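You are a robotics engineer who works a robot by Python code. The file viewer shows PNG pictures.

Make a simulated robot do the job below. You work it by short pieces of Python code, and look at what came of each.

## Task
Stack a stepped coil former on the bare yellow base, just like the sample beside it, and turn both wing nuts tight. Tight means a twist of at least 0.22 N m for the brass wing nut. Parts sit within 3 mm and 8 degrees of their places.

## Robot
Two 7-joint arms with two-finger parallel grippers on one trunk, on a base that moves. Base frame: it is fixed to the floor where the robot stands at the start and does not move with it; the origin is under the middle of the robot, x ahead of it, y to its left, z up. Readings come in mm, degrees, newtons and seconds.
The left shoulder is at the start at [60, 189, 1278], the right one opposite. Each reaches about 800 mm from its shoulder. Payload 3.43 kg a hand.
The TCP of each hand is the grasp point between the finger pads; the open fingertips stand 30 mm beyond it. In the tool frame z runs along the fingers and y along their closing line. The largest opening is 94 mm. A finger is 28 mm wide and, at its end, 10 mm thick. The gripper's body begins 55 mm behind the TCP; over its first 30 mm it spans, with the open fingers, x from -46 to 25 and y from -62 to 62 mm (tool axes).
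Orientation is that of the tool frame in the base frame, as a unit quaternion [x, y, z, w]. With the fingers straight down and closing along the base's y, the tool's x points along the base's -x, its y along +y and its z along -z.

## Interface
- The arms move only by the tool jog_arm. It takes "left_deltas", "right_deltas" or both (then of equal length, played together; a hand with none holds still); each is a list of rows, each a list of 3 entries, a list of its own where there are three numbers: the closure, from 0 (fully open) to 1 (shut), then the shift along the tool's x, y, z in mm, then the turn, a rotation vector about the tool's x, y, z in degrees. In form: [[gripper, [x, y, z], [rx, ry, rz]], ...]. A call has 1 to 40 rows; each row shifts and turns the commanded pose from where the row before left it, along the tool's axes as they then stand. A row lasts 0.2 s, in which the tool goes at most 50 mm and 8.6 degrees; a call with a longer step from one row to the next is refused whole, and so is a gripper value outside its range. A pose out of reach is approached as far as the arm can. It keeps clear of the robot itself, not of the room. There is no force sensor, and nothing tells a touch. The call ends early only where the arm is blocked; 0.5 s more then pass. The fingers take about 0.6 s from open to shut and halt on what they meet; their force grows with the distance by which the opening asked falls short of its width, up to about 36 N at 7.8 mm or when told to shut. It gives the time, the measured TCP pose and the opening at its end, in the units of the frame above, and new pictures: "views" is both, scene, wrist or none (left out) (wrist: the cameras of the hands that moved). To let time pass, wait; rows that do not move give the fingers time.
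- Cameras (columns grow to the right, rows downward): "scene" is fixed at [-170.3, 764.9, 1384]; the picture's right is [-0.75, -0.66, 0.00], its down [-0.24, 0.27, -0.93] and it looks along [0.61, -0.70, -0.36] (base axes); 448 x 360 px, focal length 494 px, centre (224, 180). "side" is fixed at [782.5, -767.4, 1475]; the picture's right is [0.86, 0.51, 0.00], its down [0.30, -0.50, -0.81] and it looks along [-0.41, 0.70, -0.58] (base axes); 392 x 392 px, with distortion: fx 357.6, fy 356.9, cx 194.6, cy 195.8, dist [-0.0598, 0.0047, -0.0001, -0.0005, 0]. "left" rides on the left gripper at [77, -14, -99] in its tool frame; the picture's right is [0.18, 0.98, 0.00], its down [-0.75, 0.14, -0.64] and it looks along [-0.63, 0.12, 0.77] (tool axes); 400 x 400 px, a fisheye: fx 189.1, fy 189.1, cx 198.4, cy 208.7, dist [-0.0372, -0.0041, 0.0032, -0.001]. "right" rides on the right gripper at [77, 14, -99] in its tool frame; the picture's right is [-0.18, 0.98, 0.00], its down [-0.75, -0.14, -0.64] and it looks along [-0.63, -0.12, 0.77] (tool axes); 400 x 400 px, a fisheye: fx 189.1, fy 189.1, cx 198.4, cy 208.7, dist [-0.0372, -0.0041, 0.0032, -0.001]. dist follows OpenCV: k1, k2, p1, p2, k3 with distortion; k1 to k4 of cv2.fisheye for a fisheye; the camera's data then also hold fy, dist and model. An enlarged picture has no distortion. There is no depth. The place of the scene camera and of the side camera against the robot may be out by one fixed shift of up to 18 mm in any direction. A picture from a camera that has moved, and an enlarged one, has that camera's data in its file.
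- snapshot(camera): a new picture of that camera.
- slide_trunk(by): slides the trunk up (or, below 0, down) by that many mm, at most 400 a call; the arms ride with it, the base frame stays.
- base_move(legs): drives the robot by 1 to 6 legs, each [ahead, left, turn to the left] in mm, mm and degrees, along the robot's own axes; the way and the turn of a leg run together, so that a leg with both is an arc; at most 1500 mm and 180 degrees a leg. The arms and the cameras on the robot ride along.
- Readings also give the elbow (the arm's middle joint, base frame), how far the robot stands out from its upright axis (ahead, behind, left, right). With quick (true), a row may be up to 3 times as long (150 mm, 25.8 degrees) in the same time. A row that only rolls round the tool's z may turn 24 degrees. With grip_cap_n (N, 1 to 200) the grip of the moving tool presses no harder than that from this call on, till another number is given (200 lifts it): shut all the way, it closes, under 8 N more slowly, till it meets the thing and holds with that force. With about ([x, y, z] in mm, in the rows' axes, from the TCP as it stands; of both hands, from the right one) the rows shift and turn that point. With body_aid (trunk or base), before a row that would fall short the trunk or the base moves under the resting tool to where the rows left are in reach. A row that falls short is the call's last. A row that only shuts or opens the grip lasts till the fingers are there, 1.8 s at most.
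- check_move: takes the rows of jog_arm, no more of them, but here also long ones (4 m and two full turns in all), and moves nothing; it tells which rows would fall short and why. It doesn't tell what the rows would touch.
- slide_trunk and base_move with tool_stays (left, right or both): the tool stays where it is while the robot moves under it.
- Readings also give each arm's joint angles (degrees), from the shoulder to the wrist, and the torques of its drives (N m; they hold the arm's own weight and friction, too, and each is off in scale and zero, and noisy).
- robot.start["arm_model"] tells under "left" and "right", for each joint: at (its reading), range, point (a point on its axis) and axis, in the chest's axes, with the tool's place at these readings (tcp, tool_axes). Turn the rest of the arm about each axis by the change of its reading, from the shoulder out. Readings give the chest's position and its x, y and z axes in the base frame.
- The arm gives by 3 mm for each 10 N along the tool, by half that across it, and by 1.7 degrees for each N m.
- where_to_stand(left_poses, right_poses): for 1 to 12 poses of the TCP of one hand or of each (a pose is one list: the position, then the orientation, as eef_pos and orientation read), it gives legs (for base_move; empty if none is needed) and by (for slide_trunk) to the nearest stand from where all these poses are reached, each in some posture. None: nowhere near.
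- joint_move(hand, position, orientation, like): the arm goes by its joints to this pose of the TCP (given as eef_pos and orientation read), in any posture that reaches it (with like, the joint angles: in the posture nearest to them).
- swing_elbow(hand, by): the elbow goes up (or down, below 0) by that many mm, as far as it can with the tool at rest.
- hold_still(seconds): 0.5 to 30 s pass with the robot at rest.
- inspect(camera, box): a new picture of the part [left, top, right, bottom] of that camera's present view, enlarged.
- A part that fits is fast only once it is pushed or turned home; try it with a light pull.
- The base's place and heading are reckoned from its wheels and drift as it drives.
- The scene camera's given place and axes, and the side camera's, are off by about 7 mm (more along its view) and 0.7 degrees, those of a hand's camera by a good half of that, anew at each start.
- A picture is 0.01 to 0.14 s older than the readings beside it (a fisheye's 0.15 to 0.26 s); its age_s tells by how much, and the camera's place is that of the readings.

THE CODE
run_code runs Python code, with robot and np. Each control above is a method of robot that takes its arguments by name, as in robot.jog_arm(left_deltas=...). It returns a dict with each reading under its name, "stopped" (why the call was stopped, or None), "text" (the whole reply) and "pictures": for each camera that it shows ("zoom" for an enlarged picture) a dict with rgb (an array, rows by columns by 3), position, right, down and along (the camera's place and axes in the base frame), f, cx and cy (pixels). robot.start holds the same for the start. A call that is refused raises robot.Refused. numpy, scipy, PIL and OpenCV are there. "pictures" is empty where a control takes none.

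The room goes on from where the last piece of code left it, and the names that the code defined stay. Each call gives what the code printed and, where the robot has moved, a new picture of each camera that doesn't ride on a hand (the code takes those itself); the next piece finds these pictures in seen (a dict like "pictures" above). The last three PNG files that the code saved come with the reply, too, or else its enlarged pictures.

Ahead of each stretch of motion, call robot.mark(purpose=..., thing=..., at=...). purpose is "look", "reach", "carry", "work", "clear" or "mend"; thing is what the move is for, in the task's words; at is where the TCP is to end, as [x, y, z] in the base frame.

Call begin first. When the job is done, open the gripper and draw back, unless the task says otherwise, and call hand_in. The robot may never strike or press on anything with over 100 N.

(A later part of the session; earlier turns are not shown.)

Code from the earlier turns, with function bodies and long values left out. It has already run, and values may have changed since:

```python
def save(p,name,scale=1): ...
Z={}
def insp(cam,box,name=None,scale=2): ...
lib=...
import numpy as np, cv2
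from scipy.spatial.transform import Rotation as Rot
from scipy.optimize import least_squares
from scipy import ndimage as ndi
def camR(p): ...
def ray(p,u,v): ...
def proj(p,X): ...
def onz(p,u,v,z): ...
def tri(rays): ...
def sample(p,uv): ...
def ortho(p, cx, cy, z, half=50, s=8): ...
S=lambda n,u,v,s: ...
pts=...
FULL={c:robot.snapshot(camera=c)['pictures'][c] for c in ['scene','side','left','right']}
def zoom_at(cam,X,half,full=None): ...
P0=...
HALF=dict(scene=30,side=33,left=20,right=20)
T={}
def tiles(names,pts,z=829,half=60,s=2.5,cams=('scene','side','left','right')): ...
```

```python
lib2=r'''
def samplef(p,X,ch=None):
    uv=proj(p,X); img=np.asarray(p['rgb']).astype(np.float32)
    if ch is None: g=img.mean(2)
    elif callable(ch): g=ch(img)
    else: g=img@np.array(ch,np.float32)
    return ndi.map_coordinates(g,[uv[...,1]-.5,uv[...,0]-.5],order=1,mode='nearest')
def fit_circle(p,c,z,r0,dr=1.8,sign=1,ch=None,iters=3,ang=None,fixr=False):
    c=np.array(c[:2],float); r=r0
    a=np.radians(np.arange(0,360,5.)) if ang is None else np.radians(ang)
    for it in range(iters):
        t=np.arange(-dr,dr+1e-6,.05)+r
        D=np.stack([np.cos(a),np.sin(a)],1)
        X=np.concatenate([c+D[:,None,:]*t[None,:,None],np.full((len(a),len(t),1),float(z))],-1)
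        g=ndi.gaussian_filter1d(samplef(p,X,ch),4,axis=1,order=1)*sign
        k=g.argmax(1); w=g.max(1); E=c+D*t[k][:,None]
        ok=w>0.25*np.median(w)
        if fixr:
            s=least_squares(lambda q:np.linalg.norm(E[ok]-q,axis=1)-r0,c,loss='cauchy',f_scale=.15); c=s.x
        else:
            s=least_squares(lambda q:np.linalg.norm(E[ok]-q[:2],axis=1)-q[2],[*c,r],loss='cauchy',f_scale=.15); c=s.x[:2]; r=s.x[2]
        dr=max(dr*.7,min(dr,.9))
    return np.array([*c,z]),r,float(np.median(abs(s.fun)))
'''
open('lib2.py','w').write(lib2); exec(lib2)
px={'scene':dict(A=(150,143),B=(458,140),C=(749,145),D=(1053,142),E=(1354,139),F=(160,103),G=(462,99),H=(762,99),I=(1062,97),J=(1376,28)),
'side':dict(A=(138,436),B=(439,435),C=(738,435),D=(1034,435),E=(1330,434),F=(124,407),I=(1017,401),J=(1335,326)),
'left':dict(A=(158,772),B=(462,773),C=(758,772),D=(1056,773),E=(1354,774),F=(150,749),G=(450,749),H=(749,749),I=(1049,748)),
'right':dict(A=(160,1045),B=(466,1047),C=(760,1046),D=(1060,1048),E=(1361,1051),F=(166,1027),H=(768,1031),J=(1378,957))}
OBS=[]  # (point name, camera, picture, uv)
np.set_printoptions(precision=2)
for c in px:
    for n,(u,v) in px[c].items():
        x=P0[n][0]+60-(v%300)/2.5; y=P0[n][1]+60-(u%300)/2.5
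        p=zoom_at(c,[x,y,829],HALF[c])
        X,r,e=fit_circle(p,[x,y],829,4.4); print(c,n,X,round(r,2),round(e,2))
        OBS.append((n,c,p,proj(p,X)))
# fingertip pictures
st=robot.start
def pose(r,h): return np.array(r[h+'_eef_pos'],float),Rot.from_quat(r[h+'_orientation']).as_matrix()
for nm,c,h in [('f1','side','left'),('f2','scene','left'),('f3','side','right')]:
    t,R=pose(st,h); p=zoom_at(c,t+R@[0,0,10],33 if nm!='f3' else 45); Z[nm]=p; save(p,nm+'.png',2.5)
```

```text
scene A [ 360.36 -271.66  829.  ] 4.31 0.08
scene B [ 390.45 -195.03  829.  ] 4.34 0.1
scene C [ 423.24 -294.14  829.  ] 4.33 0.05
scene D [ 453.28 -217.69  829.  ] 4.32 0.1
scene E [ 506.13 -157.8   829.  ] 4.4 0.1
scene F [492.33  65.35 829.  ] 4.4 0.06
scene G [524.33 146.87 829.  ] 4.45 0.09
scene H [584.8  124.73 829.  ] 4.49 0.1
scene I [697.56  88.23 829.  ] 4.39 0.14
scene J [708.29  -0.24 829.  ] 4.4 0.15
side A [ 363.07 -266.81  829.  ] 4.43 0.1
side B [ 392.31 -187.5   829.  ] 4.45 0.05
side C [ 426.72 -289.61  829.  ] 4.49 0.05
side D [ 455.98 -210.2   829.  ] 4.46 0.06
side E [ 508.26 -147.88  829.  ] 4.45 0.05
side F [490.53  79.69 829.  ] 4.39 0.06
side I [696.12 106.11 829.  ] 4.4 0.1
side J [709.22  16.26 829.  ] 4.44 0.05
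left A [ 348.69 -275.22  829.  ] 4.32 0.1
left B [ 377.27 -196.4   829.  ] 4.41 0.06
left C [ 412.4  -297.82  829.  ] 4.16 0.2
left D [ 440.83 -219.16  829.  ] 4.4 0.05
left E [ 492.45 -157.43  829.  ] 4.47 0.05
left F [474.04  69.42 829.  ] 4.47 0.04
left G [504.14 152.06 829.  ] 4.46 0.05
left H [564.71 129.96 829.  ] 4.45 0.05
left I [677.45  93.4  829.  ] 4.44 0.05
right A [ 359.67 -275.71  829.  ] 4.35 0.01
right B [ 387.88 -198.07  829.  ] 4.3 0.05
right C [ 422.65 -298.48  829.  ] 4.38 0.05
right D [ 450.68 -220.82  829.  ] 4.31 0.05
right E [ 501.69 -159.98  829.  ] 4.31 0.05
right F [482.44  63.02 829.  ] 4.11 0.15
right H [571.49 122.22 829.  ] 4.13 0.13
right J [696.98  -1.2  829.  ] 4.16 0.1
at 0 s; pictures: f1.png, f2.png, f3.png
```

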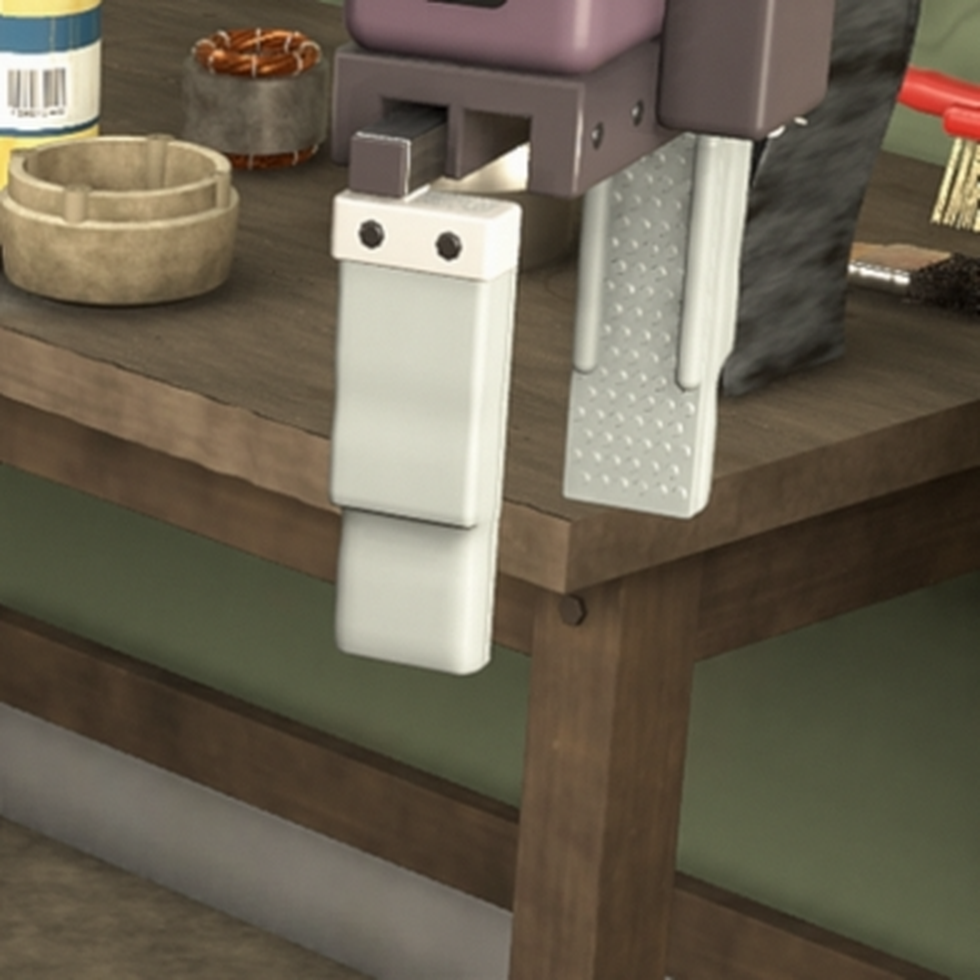

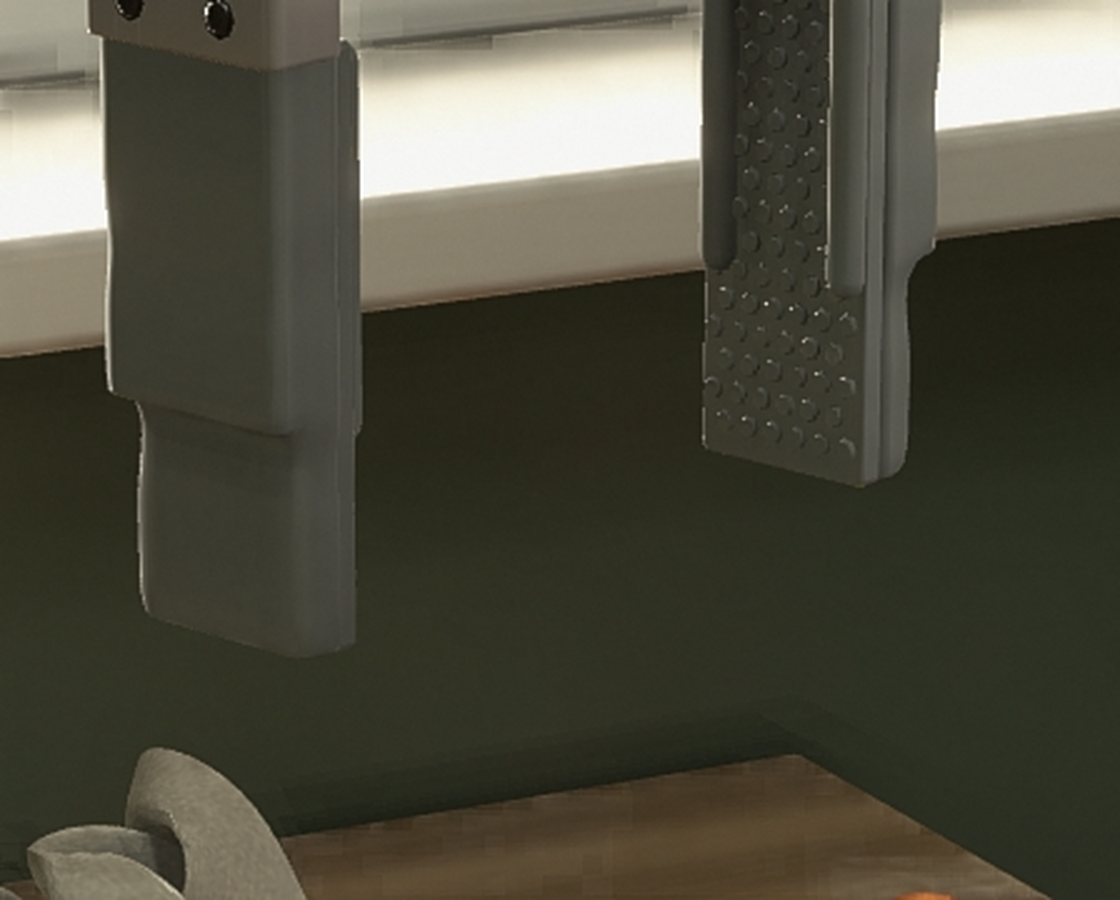

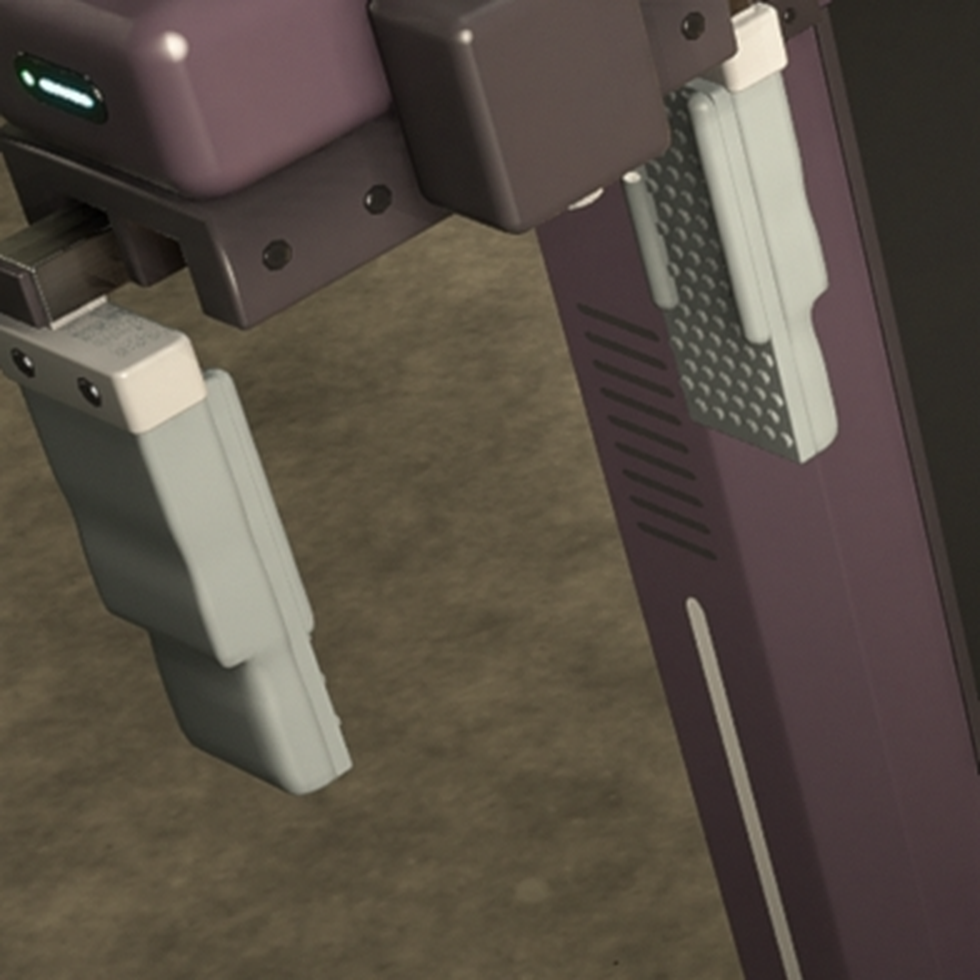

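```python
def mark_pts(p,Xs,scale=2,col=(0,255,0)):
    im=cv2.resize(np.asarray(p['rgb']).astype(np.uint8),None,fx=scale,fy=scale,interpolation=cv2.INTER_CUBIC)
    for X in Xs:
        u,v=proj(p,X)*scale
        if abs(u)<1e4 and abs(v)<1e4: cv2.drawMarker(im,(int(u),int(v)),col,cv2.MARKER_CROSS,9,1)
    return im
for h in ['left','right']:
    t,R=pose(st,h); ims=[]
    for sy in (-1,1):
        p=zoom_at(h,t+R@[0,sy*47,26],33); Z[h+'tip%d'%sy]=p
        ims.append(mark_pts(p,[t+R@[sx*14,sy*47,30] for sx in (-1,1)]))
    save(np.hstack(ims),h+'tips.png')
```

```text
at 0 s; pictures: lefttips.png, righttips.png
```

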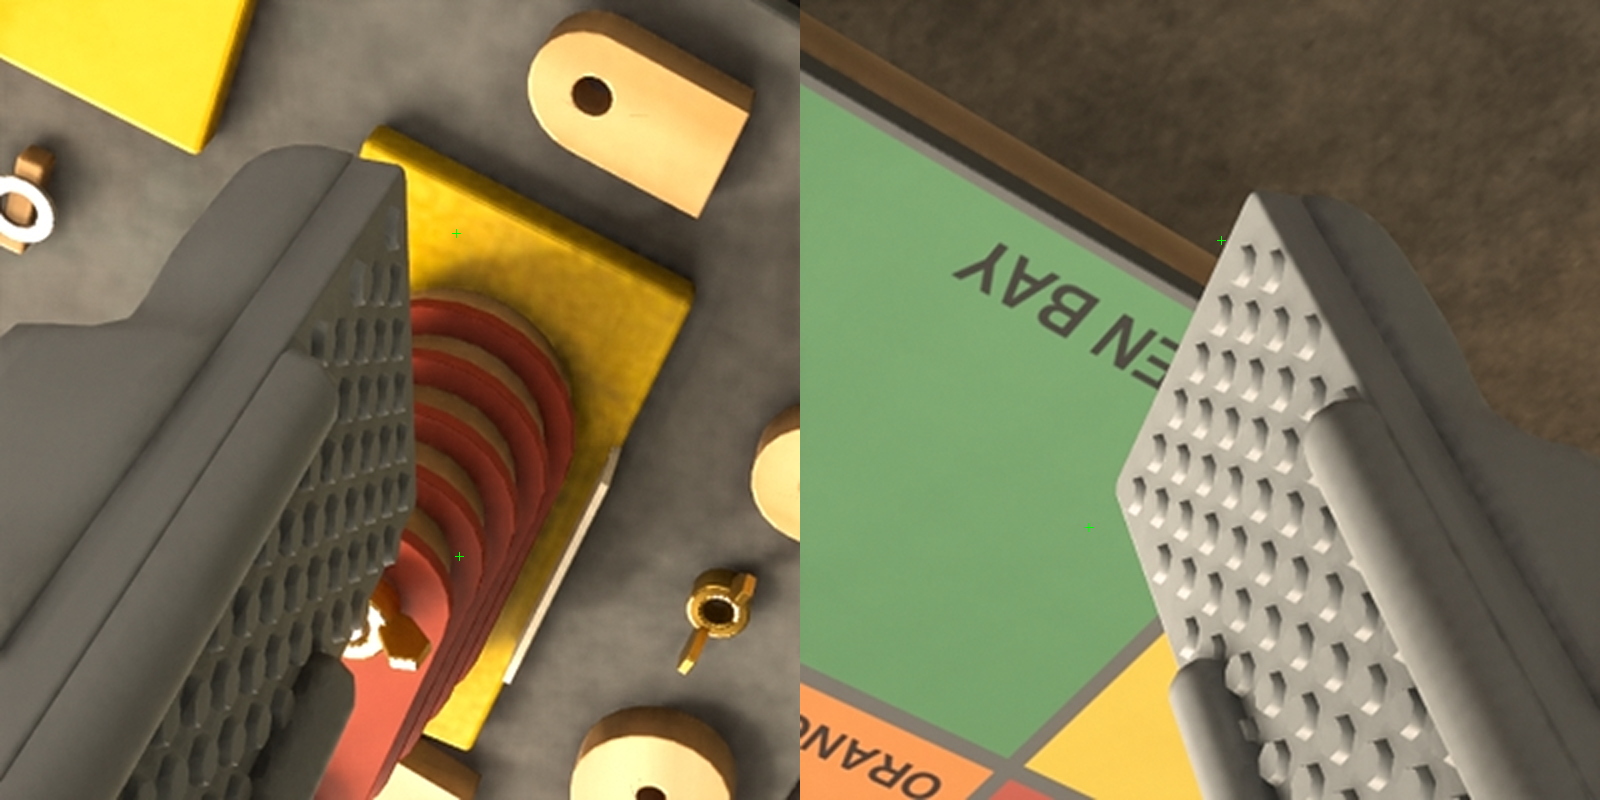

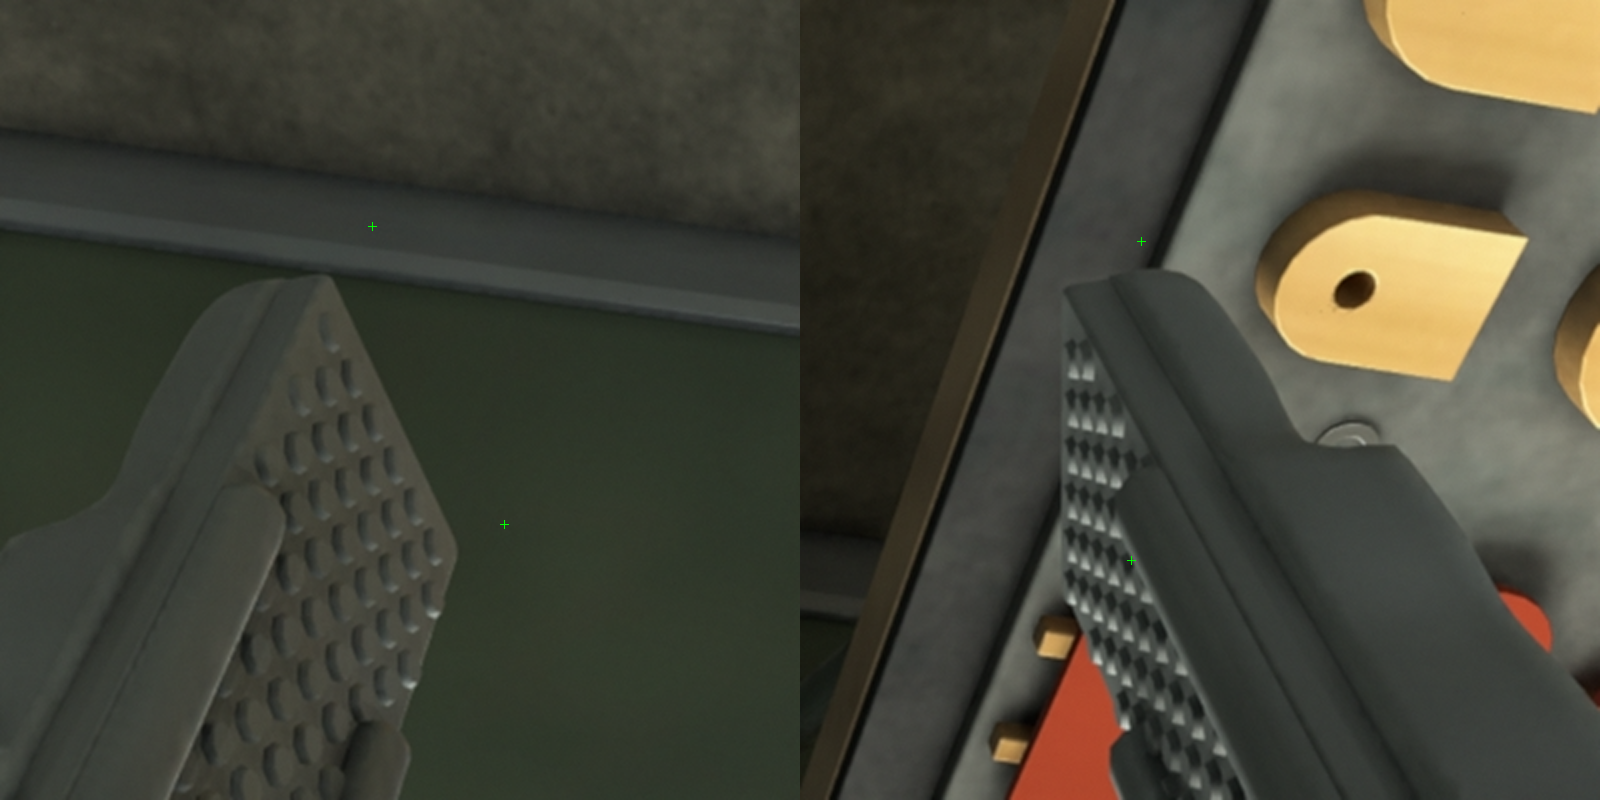

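```python
TOBS=[]  # (hand, tool point spec, camera, picture, uv, sigma px)
def addtip(h,sx,sy,c,p,u,v,s): TOBS.append((h,sx,sy,c,p,np.array([u,v])/s))
for a in [('left',1,1,'side',Z['f1'],565,497,2.5),('left',-1,1,'side',Z['f1'],695,518,2.5),('left',-1,-1,'side',Z['f1'],489,663,2.5),
 ('left',-1,-1,'scene',Z['f2'],703,446,2.5),('left',1,-1,'scene',Z['f2'],864,487,2.5),('left',1,1,'scene',Z['f2'],355,643,2.5),
 ('right',1,1,'side',Z['f3'],693,414,2.5),('right',-1,1,'side',Z['f3'],801,462,2.5),('right',-1,-1,'side',Z['f3'],352,766,2.5),
 ('left',1,-1,'left',Z['lefttip-1'],405,166,2),('left',-1,-1,'left',Z['lefttip-1'],417,497,2),('left',1,1,'left',Z['lefttip1'],454,190,2),('left',-1,1,'left',Z['lefttip1'],315,492,2),
 ('right',1,-1,'right',Z['righttip-1'],329,275,2),('right',-1,-1,'right',Z['righttip-1'],459,551,2),('right',1,1,'right',Z['righttip1'],263,286,2),('right',-1,1,'right',Z['righttip1'],263,597,2)]: addtip(*a)
# stud tops
for c in ['scene','side','left','right']:
    pass
CAMS=['scene','side','left','right']
def corr(p,d):
    # d: shift (camera axes, mm), turn (camera axes, deg)
    R=camR(p); R2=R@Rot.from_rotvec(np.radians(d[3:])).as_matrix()
    q=dict(p); q['position']=np.array(p['position'])+R@d[:3]; q['right'],q['down'],q['along']=R2.T
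    return q
names=sorted({o[0] for o in OBS})
def unpack(x):
    return {c:x[6*i:6*i+6] for i,c in enumerate(CAMS)}, {n:np.array([*x[24+2*i:26+2*i],x[-16]]) for i,n in enumerate(names)}, x[-15:-12], {'left':x[-12:-6],'right':x[-6:]}
def res(x,show=False):
    D,P,g,HP=unpack(x); r=[]
    for n,c,p,uv in OBS:
        o,d=ray(corr(p,D[c]),*uv); e=np.cross(P[n]-o,d); r+=list(e/0.12)
        if show: print(n,c,round(np.linalg.norm(e),2),end='; ')
    for h,sx,sy,c,p,uv in TOBS:
        t,R=pose(st,h); t=t+HP[h][:3]; R=Rot.from_rotvec(np.radians(HP[h][3:])).as_matrix()@R
        X=t+R@[sx*g[0],sy*g[1],g[2]]
        o,d=ray(corr(p,D[c]),*uv); e=np.cross(X-o,d); r+=list(e/0.4)
        if show: print(h,sx,sy,c,round(np.linalg.norm(e),2),end='; ')
    for c in CAMS:
        r+=list(D[c][:3]/(12 if c in('scene','side') else 3))+list(D[c][3:]/(.5 if c in('scene','side') else .3))
    r+=list((g-[13.8,47.5,29.9])/[.4,1,.3])
    for h in HP: r+=list(HP[h][:3]/.7)+list(HP[h][3:]/.15)
    return np.array(r)
x0=np.concatenate([np.zeros(24),np.concatenate([P0[n] for n in names]),[829,14,47,30],np.zeros(12)])
s=least_squares(res,x0,loss='soft_l1'); D,P,g,HP=unpack(s.x); res(s.x,True); print()
print(D,P,g,HP,sep='\n')
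print(np.sqrt(np.diag(np.linalg.inv(s.jac.T@s.jac))))
```

```text
A scene 0.03; B scene 0.05; C scene 0.02; D scene 0.01; E scene 0.03; F scene 0.03; G scene 0.01; H scene 0.03; I scene 0.03; J scene 0.05; A side 0.04; B side 0.05; C side 0.08; D side 0.02; E side 0.04; F side 0.04; I side 0.01; J side 0.04; A left 0.04; B left 0.1; C left 0.11; D left 0.02; E left 0.05; F left 0.01; G left 0.01; H left 0.04; I left 0.03; A right 0.04; B right 0.01; C right 0.02; D right 0.03; E right 0.08; F right 0.03; H right 0.07; J right 0.02; left 1 1 side 0.13; left -1 1 side 0.44; left -1 -1 side 0.2; left -1 -1 scene 0.07; left 1 -1 scene 0.35; left 1 1 scene 0.17; right 1 1 side 0.61; right -1 1 side 0.24; right -1 -1 side 0.1; left 1 -1 left 0.25; left -1 -1 left 0.53; left 1 1 left 0.04; left -1 1 left 0.16; right 1 -1 right 0.17; right -1 -1 right 0.23; right 1 1 right 0.48; right -1 1 right 0.58; 
{'scene': array([ 5.71, 16.38,  2.68,  0.65, -0.1 , -0.54]), 'side': array([-4.98,  9.64, 17.31,  0.62, -0.29,  0.21]), 'left': array([ 1.16,  2.21,  6.01, -0.26, -0.17, -0.13]), 'right': array([ 3.95, -1.7 , -5.38,  0.1 ,  0.14,  0.14])}
{'A': array([ 355.56, -269.41,  832.12]), 'B': array([ 383.91, -191.49,  832.12]), 'C': array([ 418.52, -292.23,  832.12]), 'D': array([ 446.76, -214.35,  832.12]), 'E': array([ 497.88, -153.39,  832.12]), 'F': array([479.35,  71.23, 832.12]), 'G': array([509.06, 152.84, 832.12]), 'H': array([569.04, 130.99, 832.12]), 'I': array([681.11,  94.81, 832.12]), 'J': array([694.16,   6.13, 832.12])}
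[13.85 47.75 29.89]
{'left': array([-0.29, -0.05,  0.24,  0.04,  0.  , -0.08]), 'right': array([ 0.3 , -0.2 , -0.16,  0.03, -0.  , -0.02])}
[1.9  0.96 2.16 0.04 0.1  0.04 1.73 1.06 1.72 0.06 0.1  0.06 0.74 0.78 0.81 0.05 0.1  0.07 0.78 0.75 0.91 0.06 0.07 0.07 0.64 0.59 0.62 0.56 0.68 0.62 0.66
 0.59 0.68 0.61 0.73 0.71 0.81 0.83 0.84 0.85 0.95 0.93 0.94 0.88 0.82 0.14 0.18 0.3  0.72 0.68 0.57 0.13 0.15 0.14 0.72 0.73 0.56 0.14 0.15 0.14]
at 0 s; pictures: none, as the robot has not moved
```

```python
def zc(cam,X,half=None):
    full=corr(FULL[cam],D[cam])
    return corr(zoom_at(cam,X,half or HALF[cam],full),D[cam])
def mosaic(cam,z,x0=320,x1=760,y0=-400,y1=220,s=2.2,step=110):
    H=int((x1-x0)*s); W=int((y1-y0)*s); out=np.zeros((H,W,3),np.uint8)
    gx=x1-(np.arange(H)+.5)/s; gy=y1-(np.arange(W)+.5)/s
    for xa in np.arange(x0,x1,step):
        for ya in np.arange(y0,y1,step):
            p=zc(cam,[xa+step/2,ya+step/2,z],45)
            i=np.where((gx>=xa)&(gx<xa+step))[0]; j=np.where((gy>=ya)&(gy<ya+step))[0]
            X=np.stack(np.broadcast_arrays(gx[i][:,None],gy[j][None,:],float(z)),-1)
            out[i[0]:i[-1]+1,j[0]:j[-1]+1]=sample(p,proj(p,X))
    for x in range(350,x1,50):
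        cv2.putText(out,str(x),(0,int((x1-x)*s)),0,.45,(0,255,255),1); cv2.line(out,(0,int((x1-x)*s)),(W,int((x1-x)*s)),(0,200,200),1) if x%100==0 else 0
    for y in range(-350,y1,50):
        cv2.putText(out,str(y),(int((y1-y)*s),12),0,.45,(0,255,255),1); cv2.line(out,(int((y1-y)*s),0),(int((y1-y)*s),H),(0,200,200),1) if y%100==0 else 0
    return out
save(mosaic('side',830),'m_side.png'); save(mosaic('left',830),'m_left.png')
```

```text
at 0 s; pictures: m_side.png, m_left.png
```

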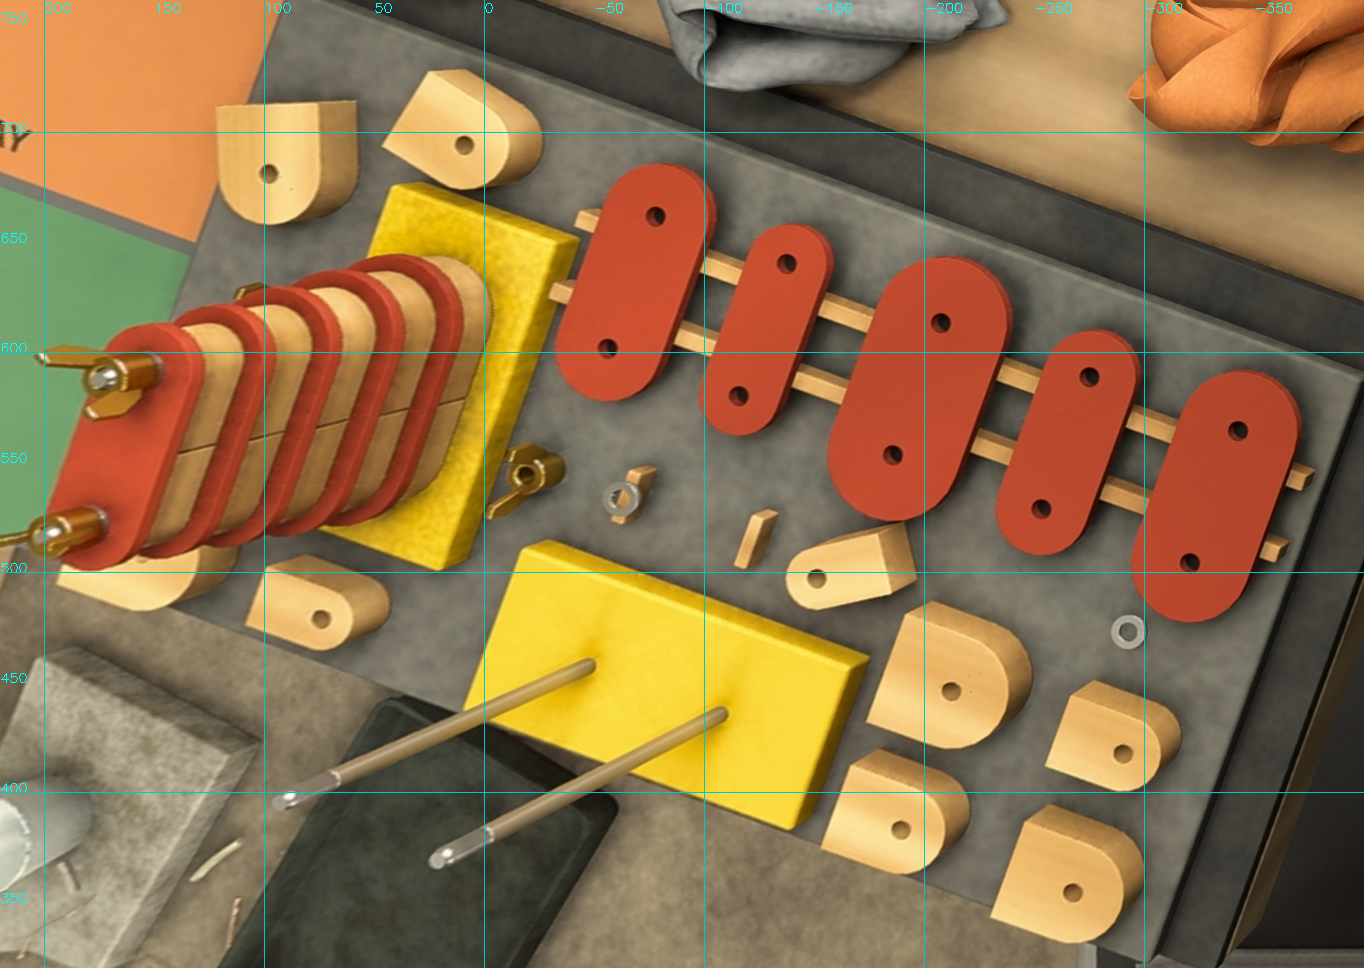

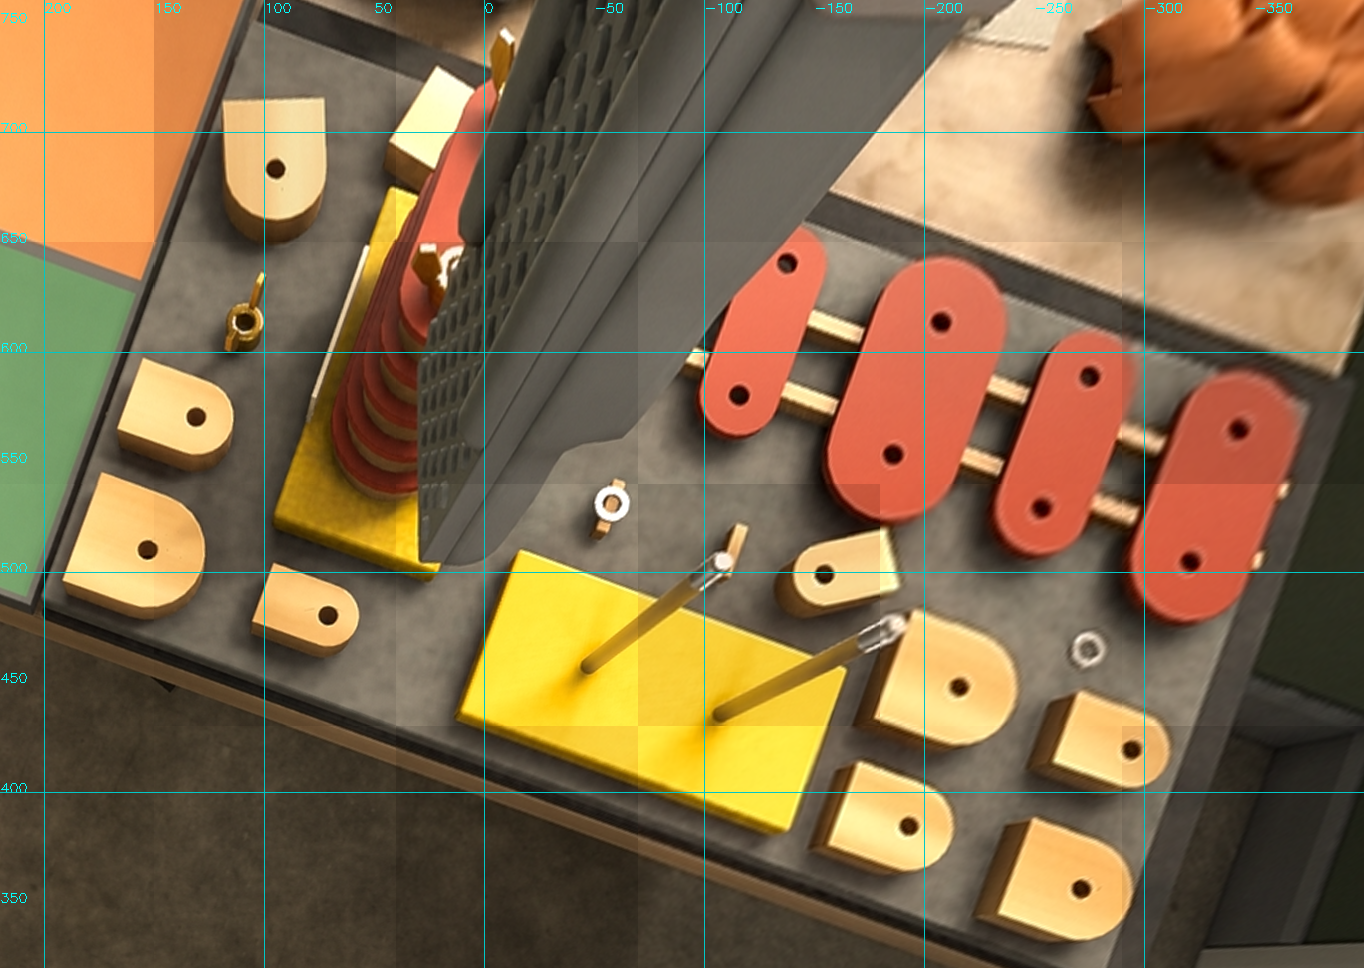

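```python
lib3=r'''
def dshape(W,L,n=24):
    # hole at the origin, flat end toward +x
    r=W/2; a=np.linspace(np.pi/2+.1,3*np.pi/2-.1,n); pts=[np.c_[r*np.cos(a),r*np.sin(a)]]; nr=[np.c_[np.cos(a),np.sin(a)]]
    t=np.linspace(.04,.94,n//2+4)*L
    for s in (1,-1): pts.append(np.c_[t,0*t+s*r]); nr.append(np.c_[0*t,0*t+s])
    t=np.linspace(-.85,.85,n//2+4)*r; pts.append(np.c_[0*t+L,t]); nr.append(np.c_[0*t+1,0*t])
    return np.vstack(pts),np.vstack(nr)
def stadium(W,L,n=24):
    r=W/2; pts=[];nr=[]
    for s in (1,-1):
        a=np.linspace(-np.pi/2+.05,np.pi/2-.05,n); d=np.c_[s*np.cos(a),np.sin(a)]; pts.append(d*r+[s*L/2,0]); nr.append(d)
        t=np.linspace(-.48,.48,n)*L; pts.append(np.c_[t,0*t+s*r]); nr.append(np.c_[0*t,0*t+s])
    return np.vstack(pts),np.vstack(nr)
def r2(a): a=np.radians(a); return np.array([[np.cos(a),-np.sin(a)],[np.sin(a),np.cos(a)]])
def fit_shape(pics,shape,q,ch,free=(0,1,2,3,4,5),drs=(3,1.5,.8),far=.05):
    # q: x,y,z,angle,W,L ; uses only the edges that face away from each camera
    q=np.array(q,float); free=list(free)
    def geo(q):
        pts,nr=shape(q[4],q[5]); R=r2(q[3]); return np.c_[pts@R.T+q[:2],np.full(len(pts),q[2])],np.c_[nr@R.T,np.zeros(len(pts))]
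    for dr in drs:
        X,N=geo(q); ob=[]
        for p in pics:
            v=X-p['position']; v/=np.linalg.norm(v,axis=1)[:,None]
            t=np.arange(-dr-.6,dr+.6,.05); Y=X[:,None]+N[:,None]*t[None,:,None]
            g=-ndi.gaussian_filter1d(samplef(p,Y,ch),4,axis=1,order=1)[:,12:-12]; t=t[12:-12]; k=g.argmax(1); w=g.max(1)
            uv=proj(p,X); H,W=p['rgb'].shape[:2]
            ok=((v*N).sum(1)>far)&(uv[:,0]>3)&(uv[:,0]<W-3)&(uv[:,1]>3)&(uv[:,1]<H-3)
            if ok.sum()<3: continue
            ok&=(w>.35*np.percentile(w[ok],70))&(k>0)&(k<len(t)-1)
            E=X+N*t[k][:,None]; ob.append((np.where(ok)[0],np.array(p['position']),(E-p['position'])[ok]))
        def f(x):
            qq=q.copy(); qq[free]=x; X,N=geo(qq); r=[]
            for i,o,d in ob:
                E=o+d*((qq[2]-o[2])/d[:,2])[:,None]; r.append(((E-X[i])*N[i]).sum(1))
            return np.concatenate(r)
        s=least_squares(f,q[free],loss='cauchy',f_scale=.15); q[free]=s.x
    return q,float(np.median(abs(s.fun))),len(s.fun)
def tri_circle(pics,c,z,r,**k):
    rays=[];rs=[]
    for p in pics:
        X,rr,e=fit_circle(p,c,z,r,**k); rays.append(ray(p,*proj(p,X))); rs.append(rr)
    X,e=tri(rays); return X,np.array(e),np.array(rs)
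'''
open('lib3.py','w').write(lib3); exec(lib3)
WO={}
init=dict(A=(70,46),B=(70,40),C=(70,35),D=(70,52),E=(-77,30),F=(70,30),G=(70,52),H=(70,35),I=(1,46),J=(57,40))
for n,(a,w) in init.items():
    cams=[c for c in CAMS if n in px[c] and not (c=='right' and n in 'FHJ')]
    pics=[zc(c,P[n]+[*(r2(a)@[8,0]),0]) for c in cams]
    q,e,m=fit_shape(pics,dshape,[*P[n],a,w,32],[1,0,-.3],free=(3,4,5)); WO[n]=q; print(n,q,round(e,2),m)
PL={}
for n,(a,b) in dict(p3=((608,349),(655,216)),p5=((739,396),(787,264)),p1=((893,455),(941,323)),p4=((1041,509),(1089,377)),p2=((1190,563),(1238,431))).items():
    hs=[]
    for u,v in (a,b):
        c=[760-v/2.2,220-u/2.2]
        cams=['side','scene']+(['left'] if n!='p3' else [])
        X,e,rs=tri_circle([zc(k,[*c,830]) for k in cams],c,830,4.4,ch=[1,0,0]); hs.append(X); print(n,X,e,rs)
    c=(hs[0]+hs[1])/2; d=hs[1]-hs[0]; a=np.degrees(np.arctan2(d[1],d[0]))
    w=dict(p1=60,p2=54,p3=48,p4=42,p5=36)[n]
    q,e,m=fit_shape([zc(k,c,40 if k!='left' else 22) for k in cams],stadium,[*c,a,w,64],[1,-1,0],free=(4,5)); PL[n]=q; print('  ',q,np.linalg.norm(d),e,m)
```

```text
A [ 355.56 -269.41  832.12   70.17   45.86   31.49] 0.1 145
B [ 383.91 -191.49  832.12   70.     39.82   31.47] 0.06 142
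C [ 418.52 -292.23  832.12   70.44   34.07   31.47] 0.1 140
D [ 446.76 -214.35  832.12   69.86   51.83   31.66] 0.1 141
E [ 497.88 -153.39  832.12  -77.24   27.82   31.46] 0.1 136
F [479.35  71.23 832.12  70.19  28.    31.55] 0.07 99
G [509.06 152.84 832.12  69.74  51.69  31.53] 0.08 72
H [569.04 130.99 832.12  69.75  33.76  31.51] 0.05 71
I [681.11  94.81 832.12   1.43  45.73  31.42] 0.05 82
J [694.16   6.13 832.12  57.87  39.84  31.63] 0.06 60
p3 [601.44 -56.35 830.16] [0. 0.] [4.54 4.59]
p3 [661.67 -77.61 829.76] [0.19 0.19] [4.51 3.54]
   [631.55 -66.98 829.96 -19.44  47.84  63.86] 63.87283627225883 0.25852742693249525 61
p5 [ 579.92 -115.93  830.23] [0.01 0.02 0.01] [4.49 4.61 4.62]
p5 [ 639.92 -137.72  830.24] [0.06 0.02 0.06] [4.55 4.57 4.64]
   [ 609.92 -126.83  830.23  -19.96   35.93   63.51] 63.829993005304694 0.07669096181666266 136
p1 [ 553.07 -185.96  830.2 ] [0.02 0.02 0.04] [4.51 4.55 4.6 ]
p1 [ 613.07 -207.77  830.22] [0.05 0.01 0.04] [4.55 4.59 4.6 ]
   [ 583.07 -196.86  830.21  -19.98   60.07   63.13] 63.84197490995099 0.14014762619720775 137
p4 [ 528.51 -253.58  830.16] [0.11 0.03 0.12] [4.54 4.52 4.55]
p4 [ 588.55 -275.3   830.21] [0.03 0.02 0.02] [4.53 4.61 4.6 ]
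   [ 558.53 -264.44  830.19  -19.89   42.1    63.36] 63.85092613813252 0.09888963709829426 138
p2 [ 504.07 -321.1   830.2 ] [0.02 0.01 0.03] [4.56 4.54 4.53]
p2 [ 564.07 -342.91  830.21] [0.01 0.04 0.04] [4.56 4.54 4.55]
   [ 534.07 -332.    830.2   -19.98   54.     63.36] 63.83528197103372 0.14929446268525132 143
at 0 s; pictures: 222_zoom.png, 223_zoom.png, 224_zoom.png
```

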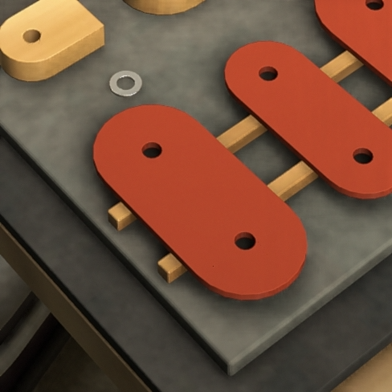

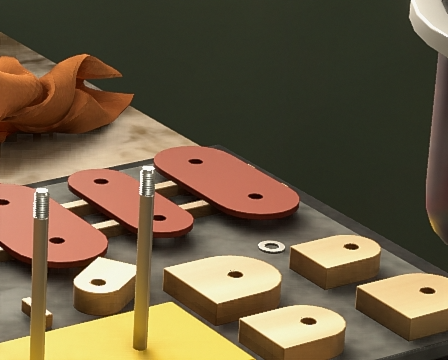

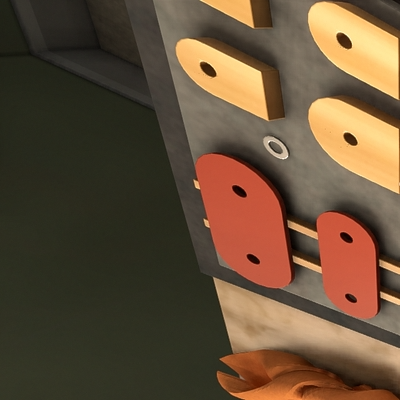

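```python
def crop(p,X,hmm,size=400):
    # virtual pinhole view aimed at X, upright, hmm mm half width
    o=np.array(p['position']); a=np.array(X,float)-o; d=np.linalg.norm(a); a/=d
    r=np.cross(a,[0,0,1.]); r/=np.linalg.norm(r); dn=np.cross(a,r)
    q=dict(position=o,right=r,down=dn,along=a,f=size/2*d/hmm,cx=size/2,cy=size/2)
    g=(np.arange(size)+.5-size/2)/q['f']
    q['rgb']=sample(p,proj(p,o+a+r*g[None,:,None]+dn*g[:,None,None])); return q
CR={}
def sheet(items,cams,hmm=16,size=400,name='s.png'):
    rows=[]
    for n,X in items.items():
        row=[]
        for c in cams:
            q=crop(zc(c,X),X,hmm,size); CR[n,c]=q; row.append(q['rgb'])
        rows.append(np.hstack(row))
    save(np.vstack(rows),name)
sheet(dict(sR=[435.5,-107,925],sL=[457.5,-47,925],fR=[435.5,-107,832]),CAMS,14,name='s1.png')
sheet(dict(w1=[467,-283,820],w2=[532,-59,827],st=[513,-120,822]),CAMS,18,name='s2.png')
sheet(dict(n1=[611,109,830],n2=[545,-18,830]),CAMS,24,name='s3.png')
```

```text
at 0 s; pictures: s1.png, s2.png, s3.png
```

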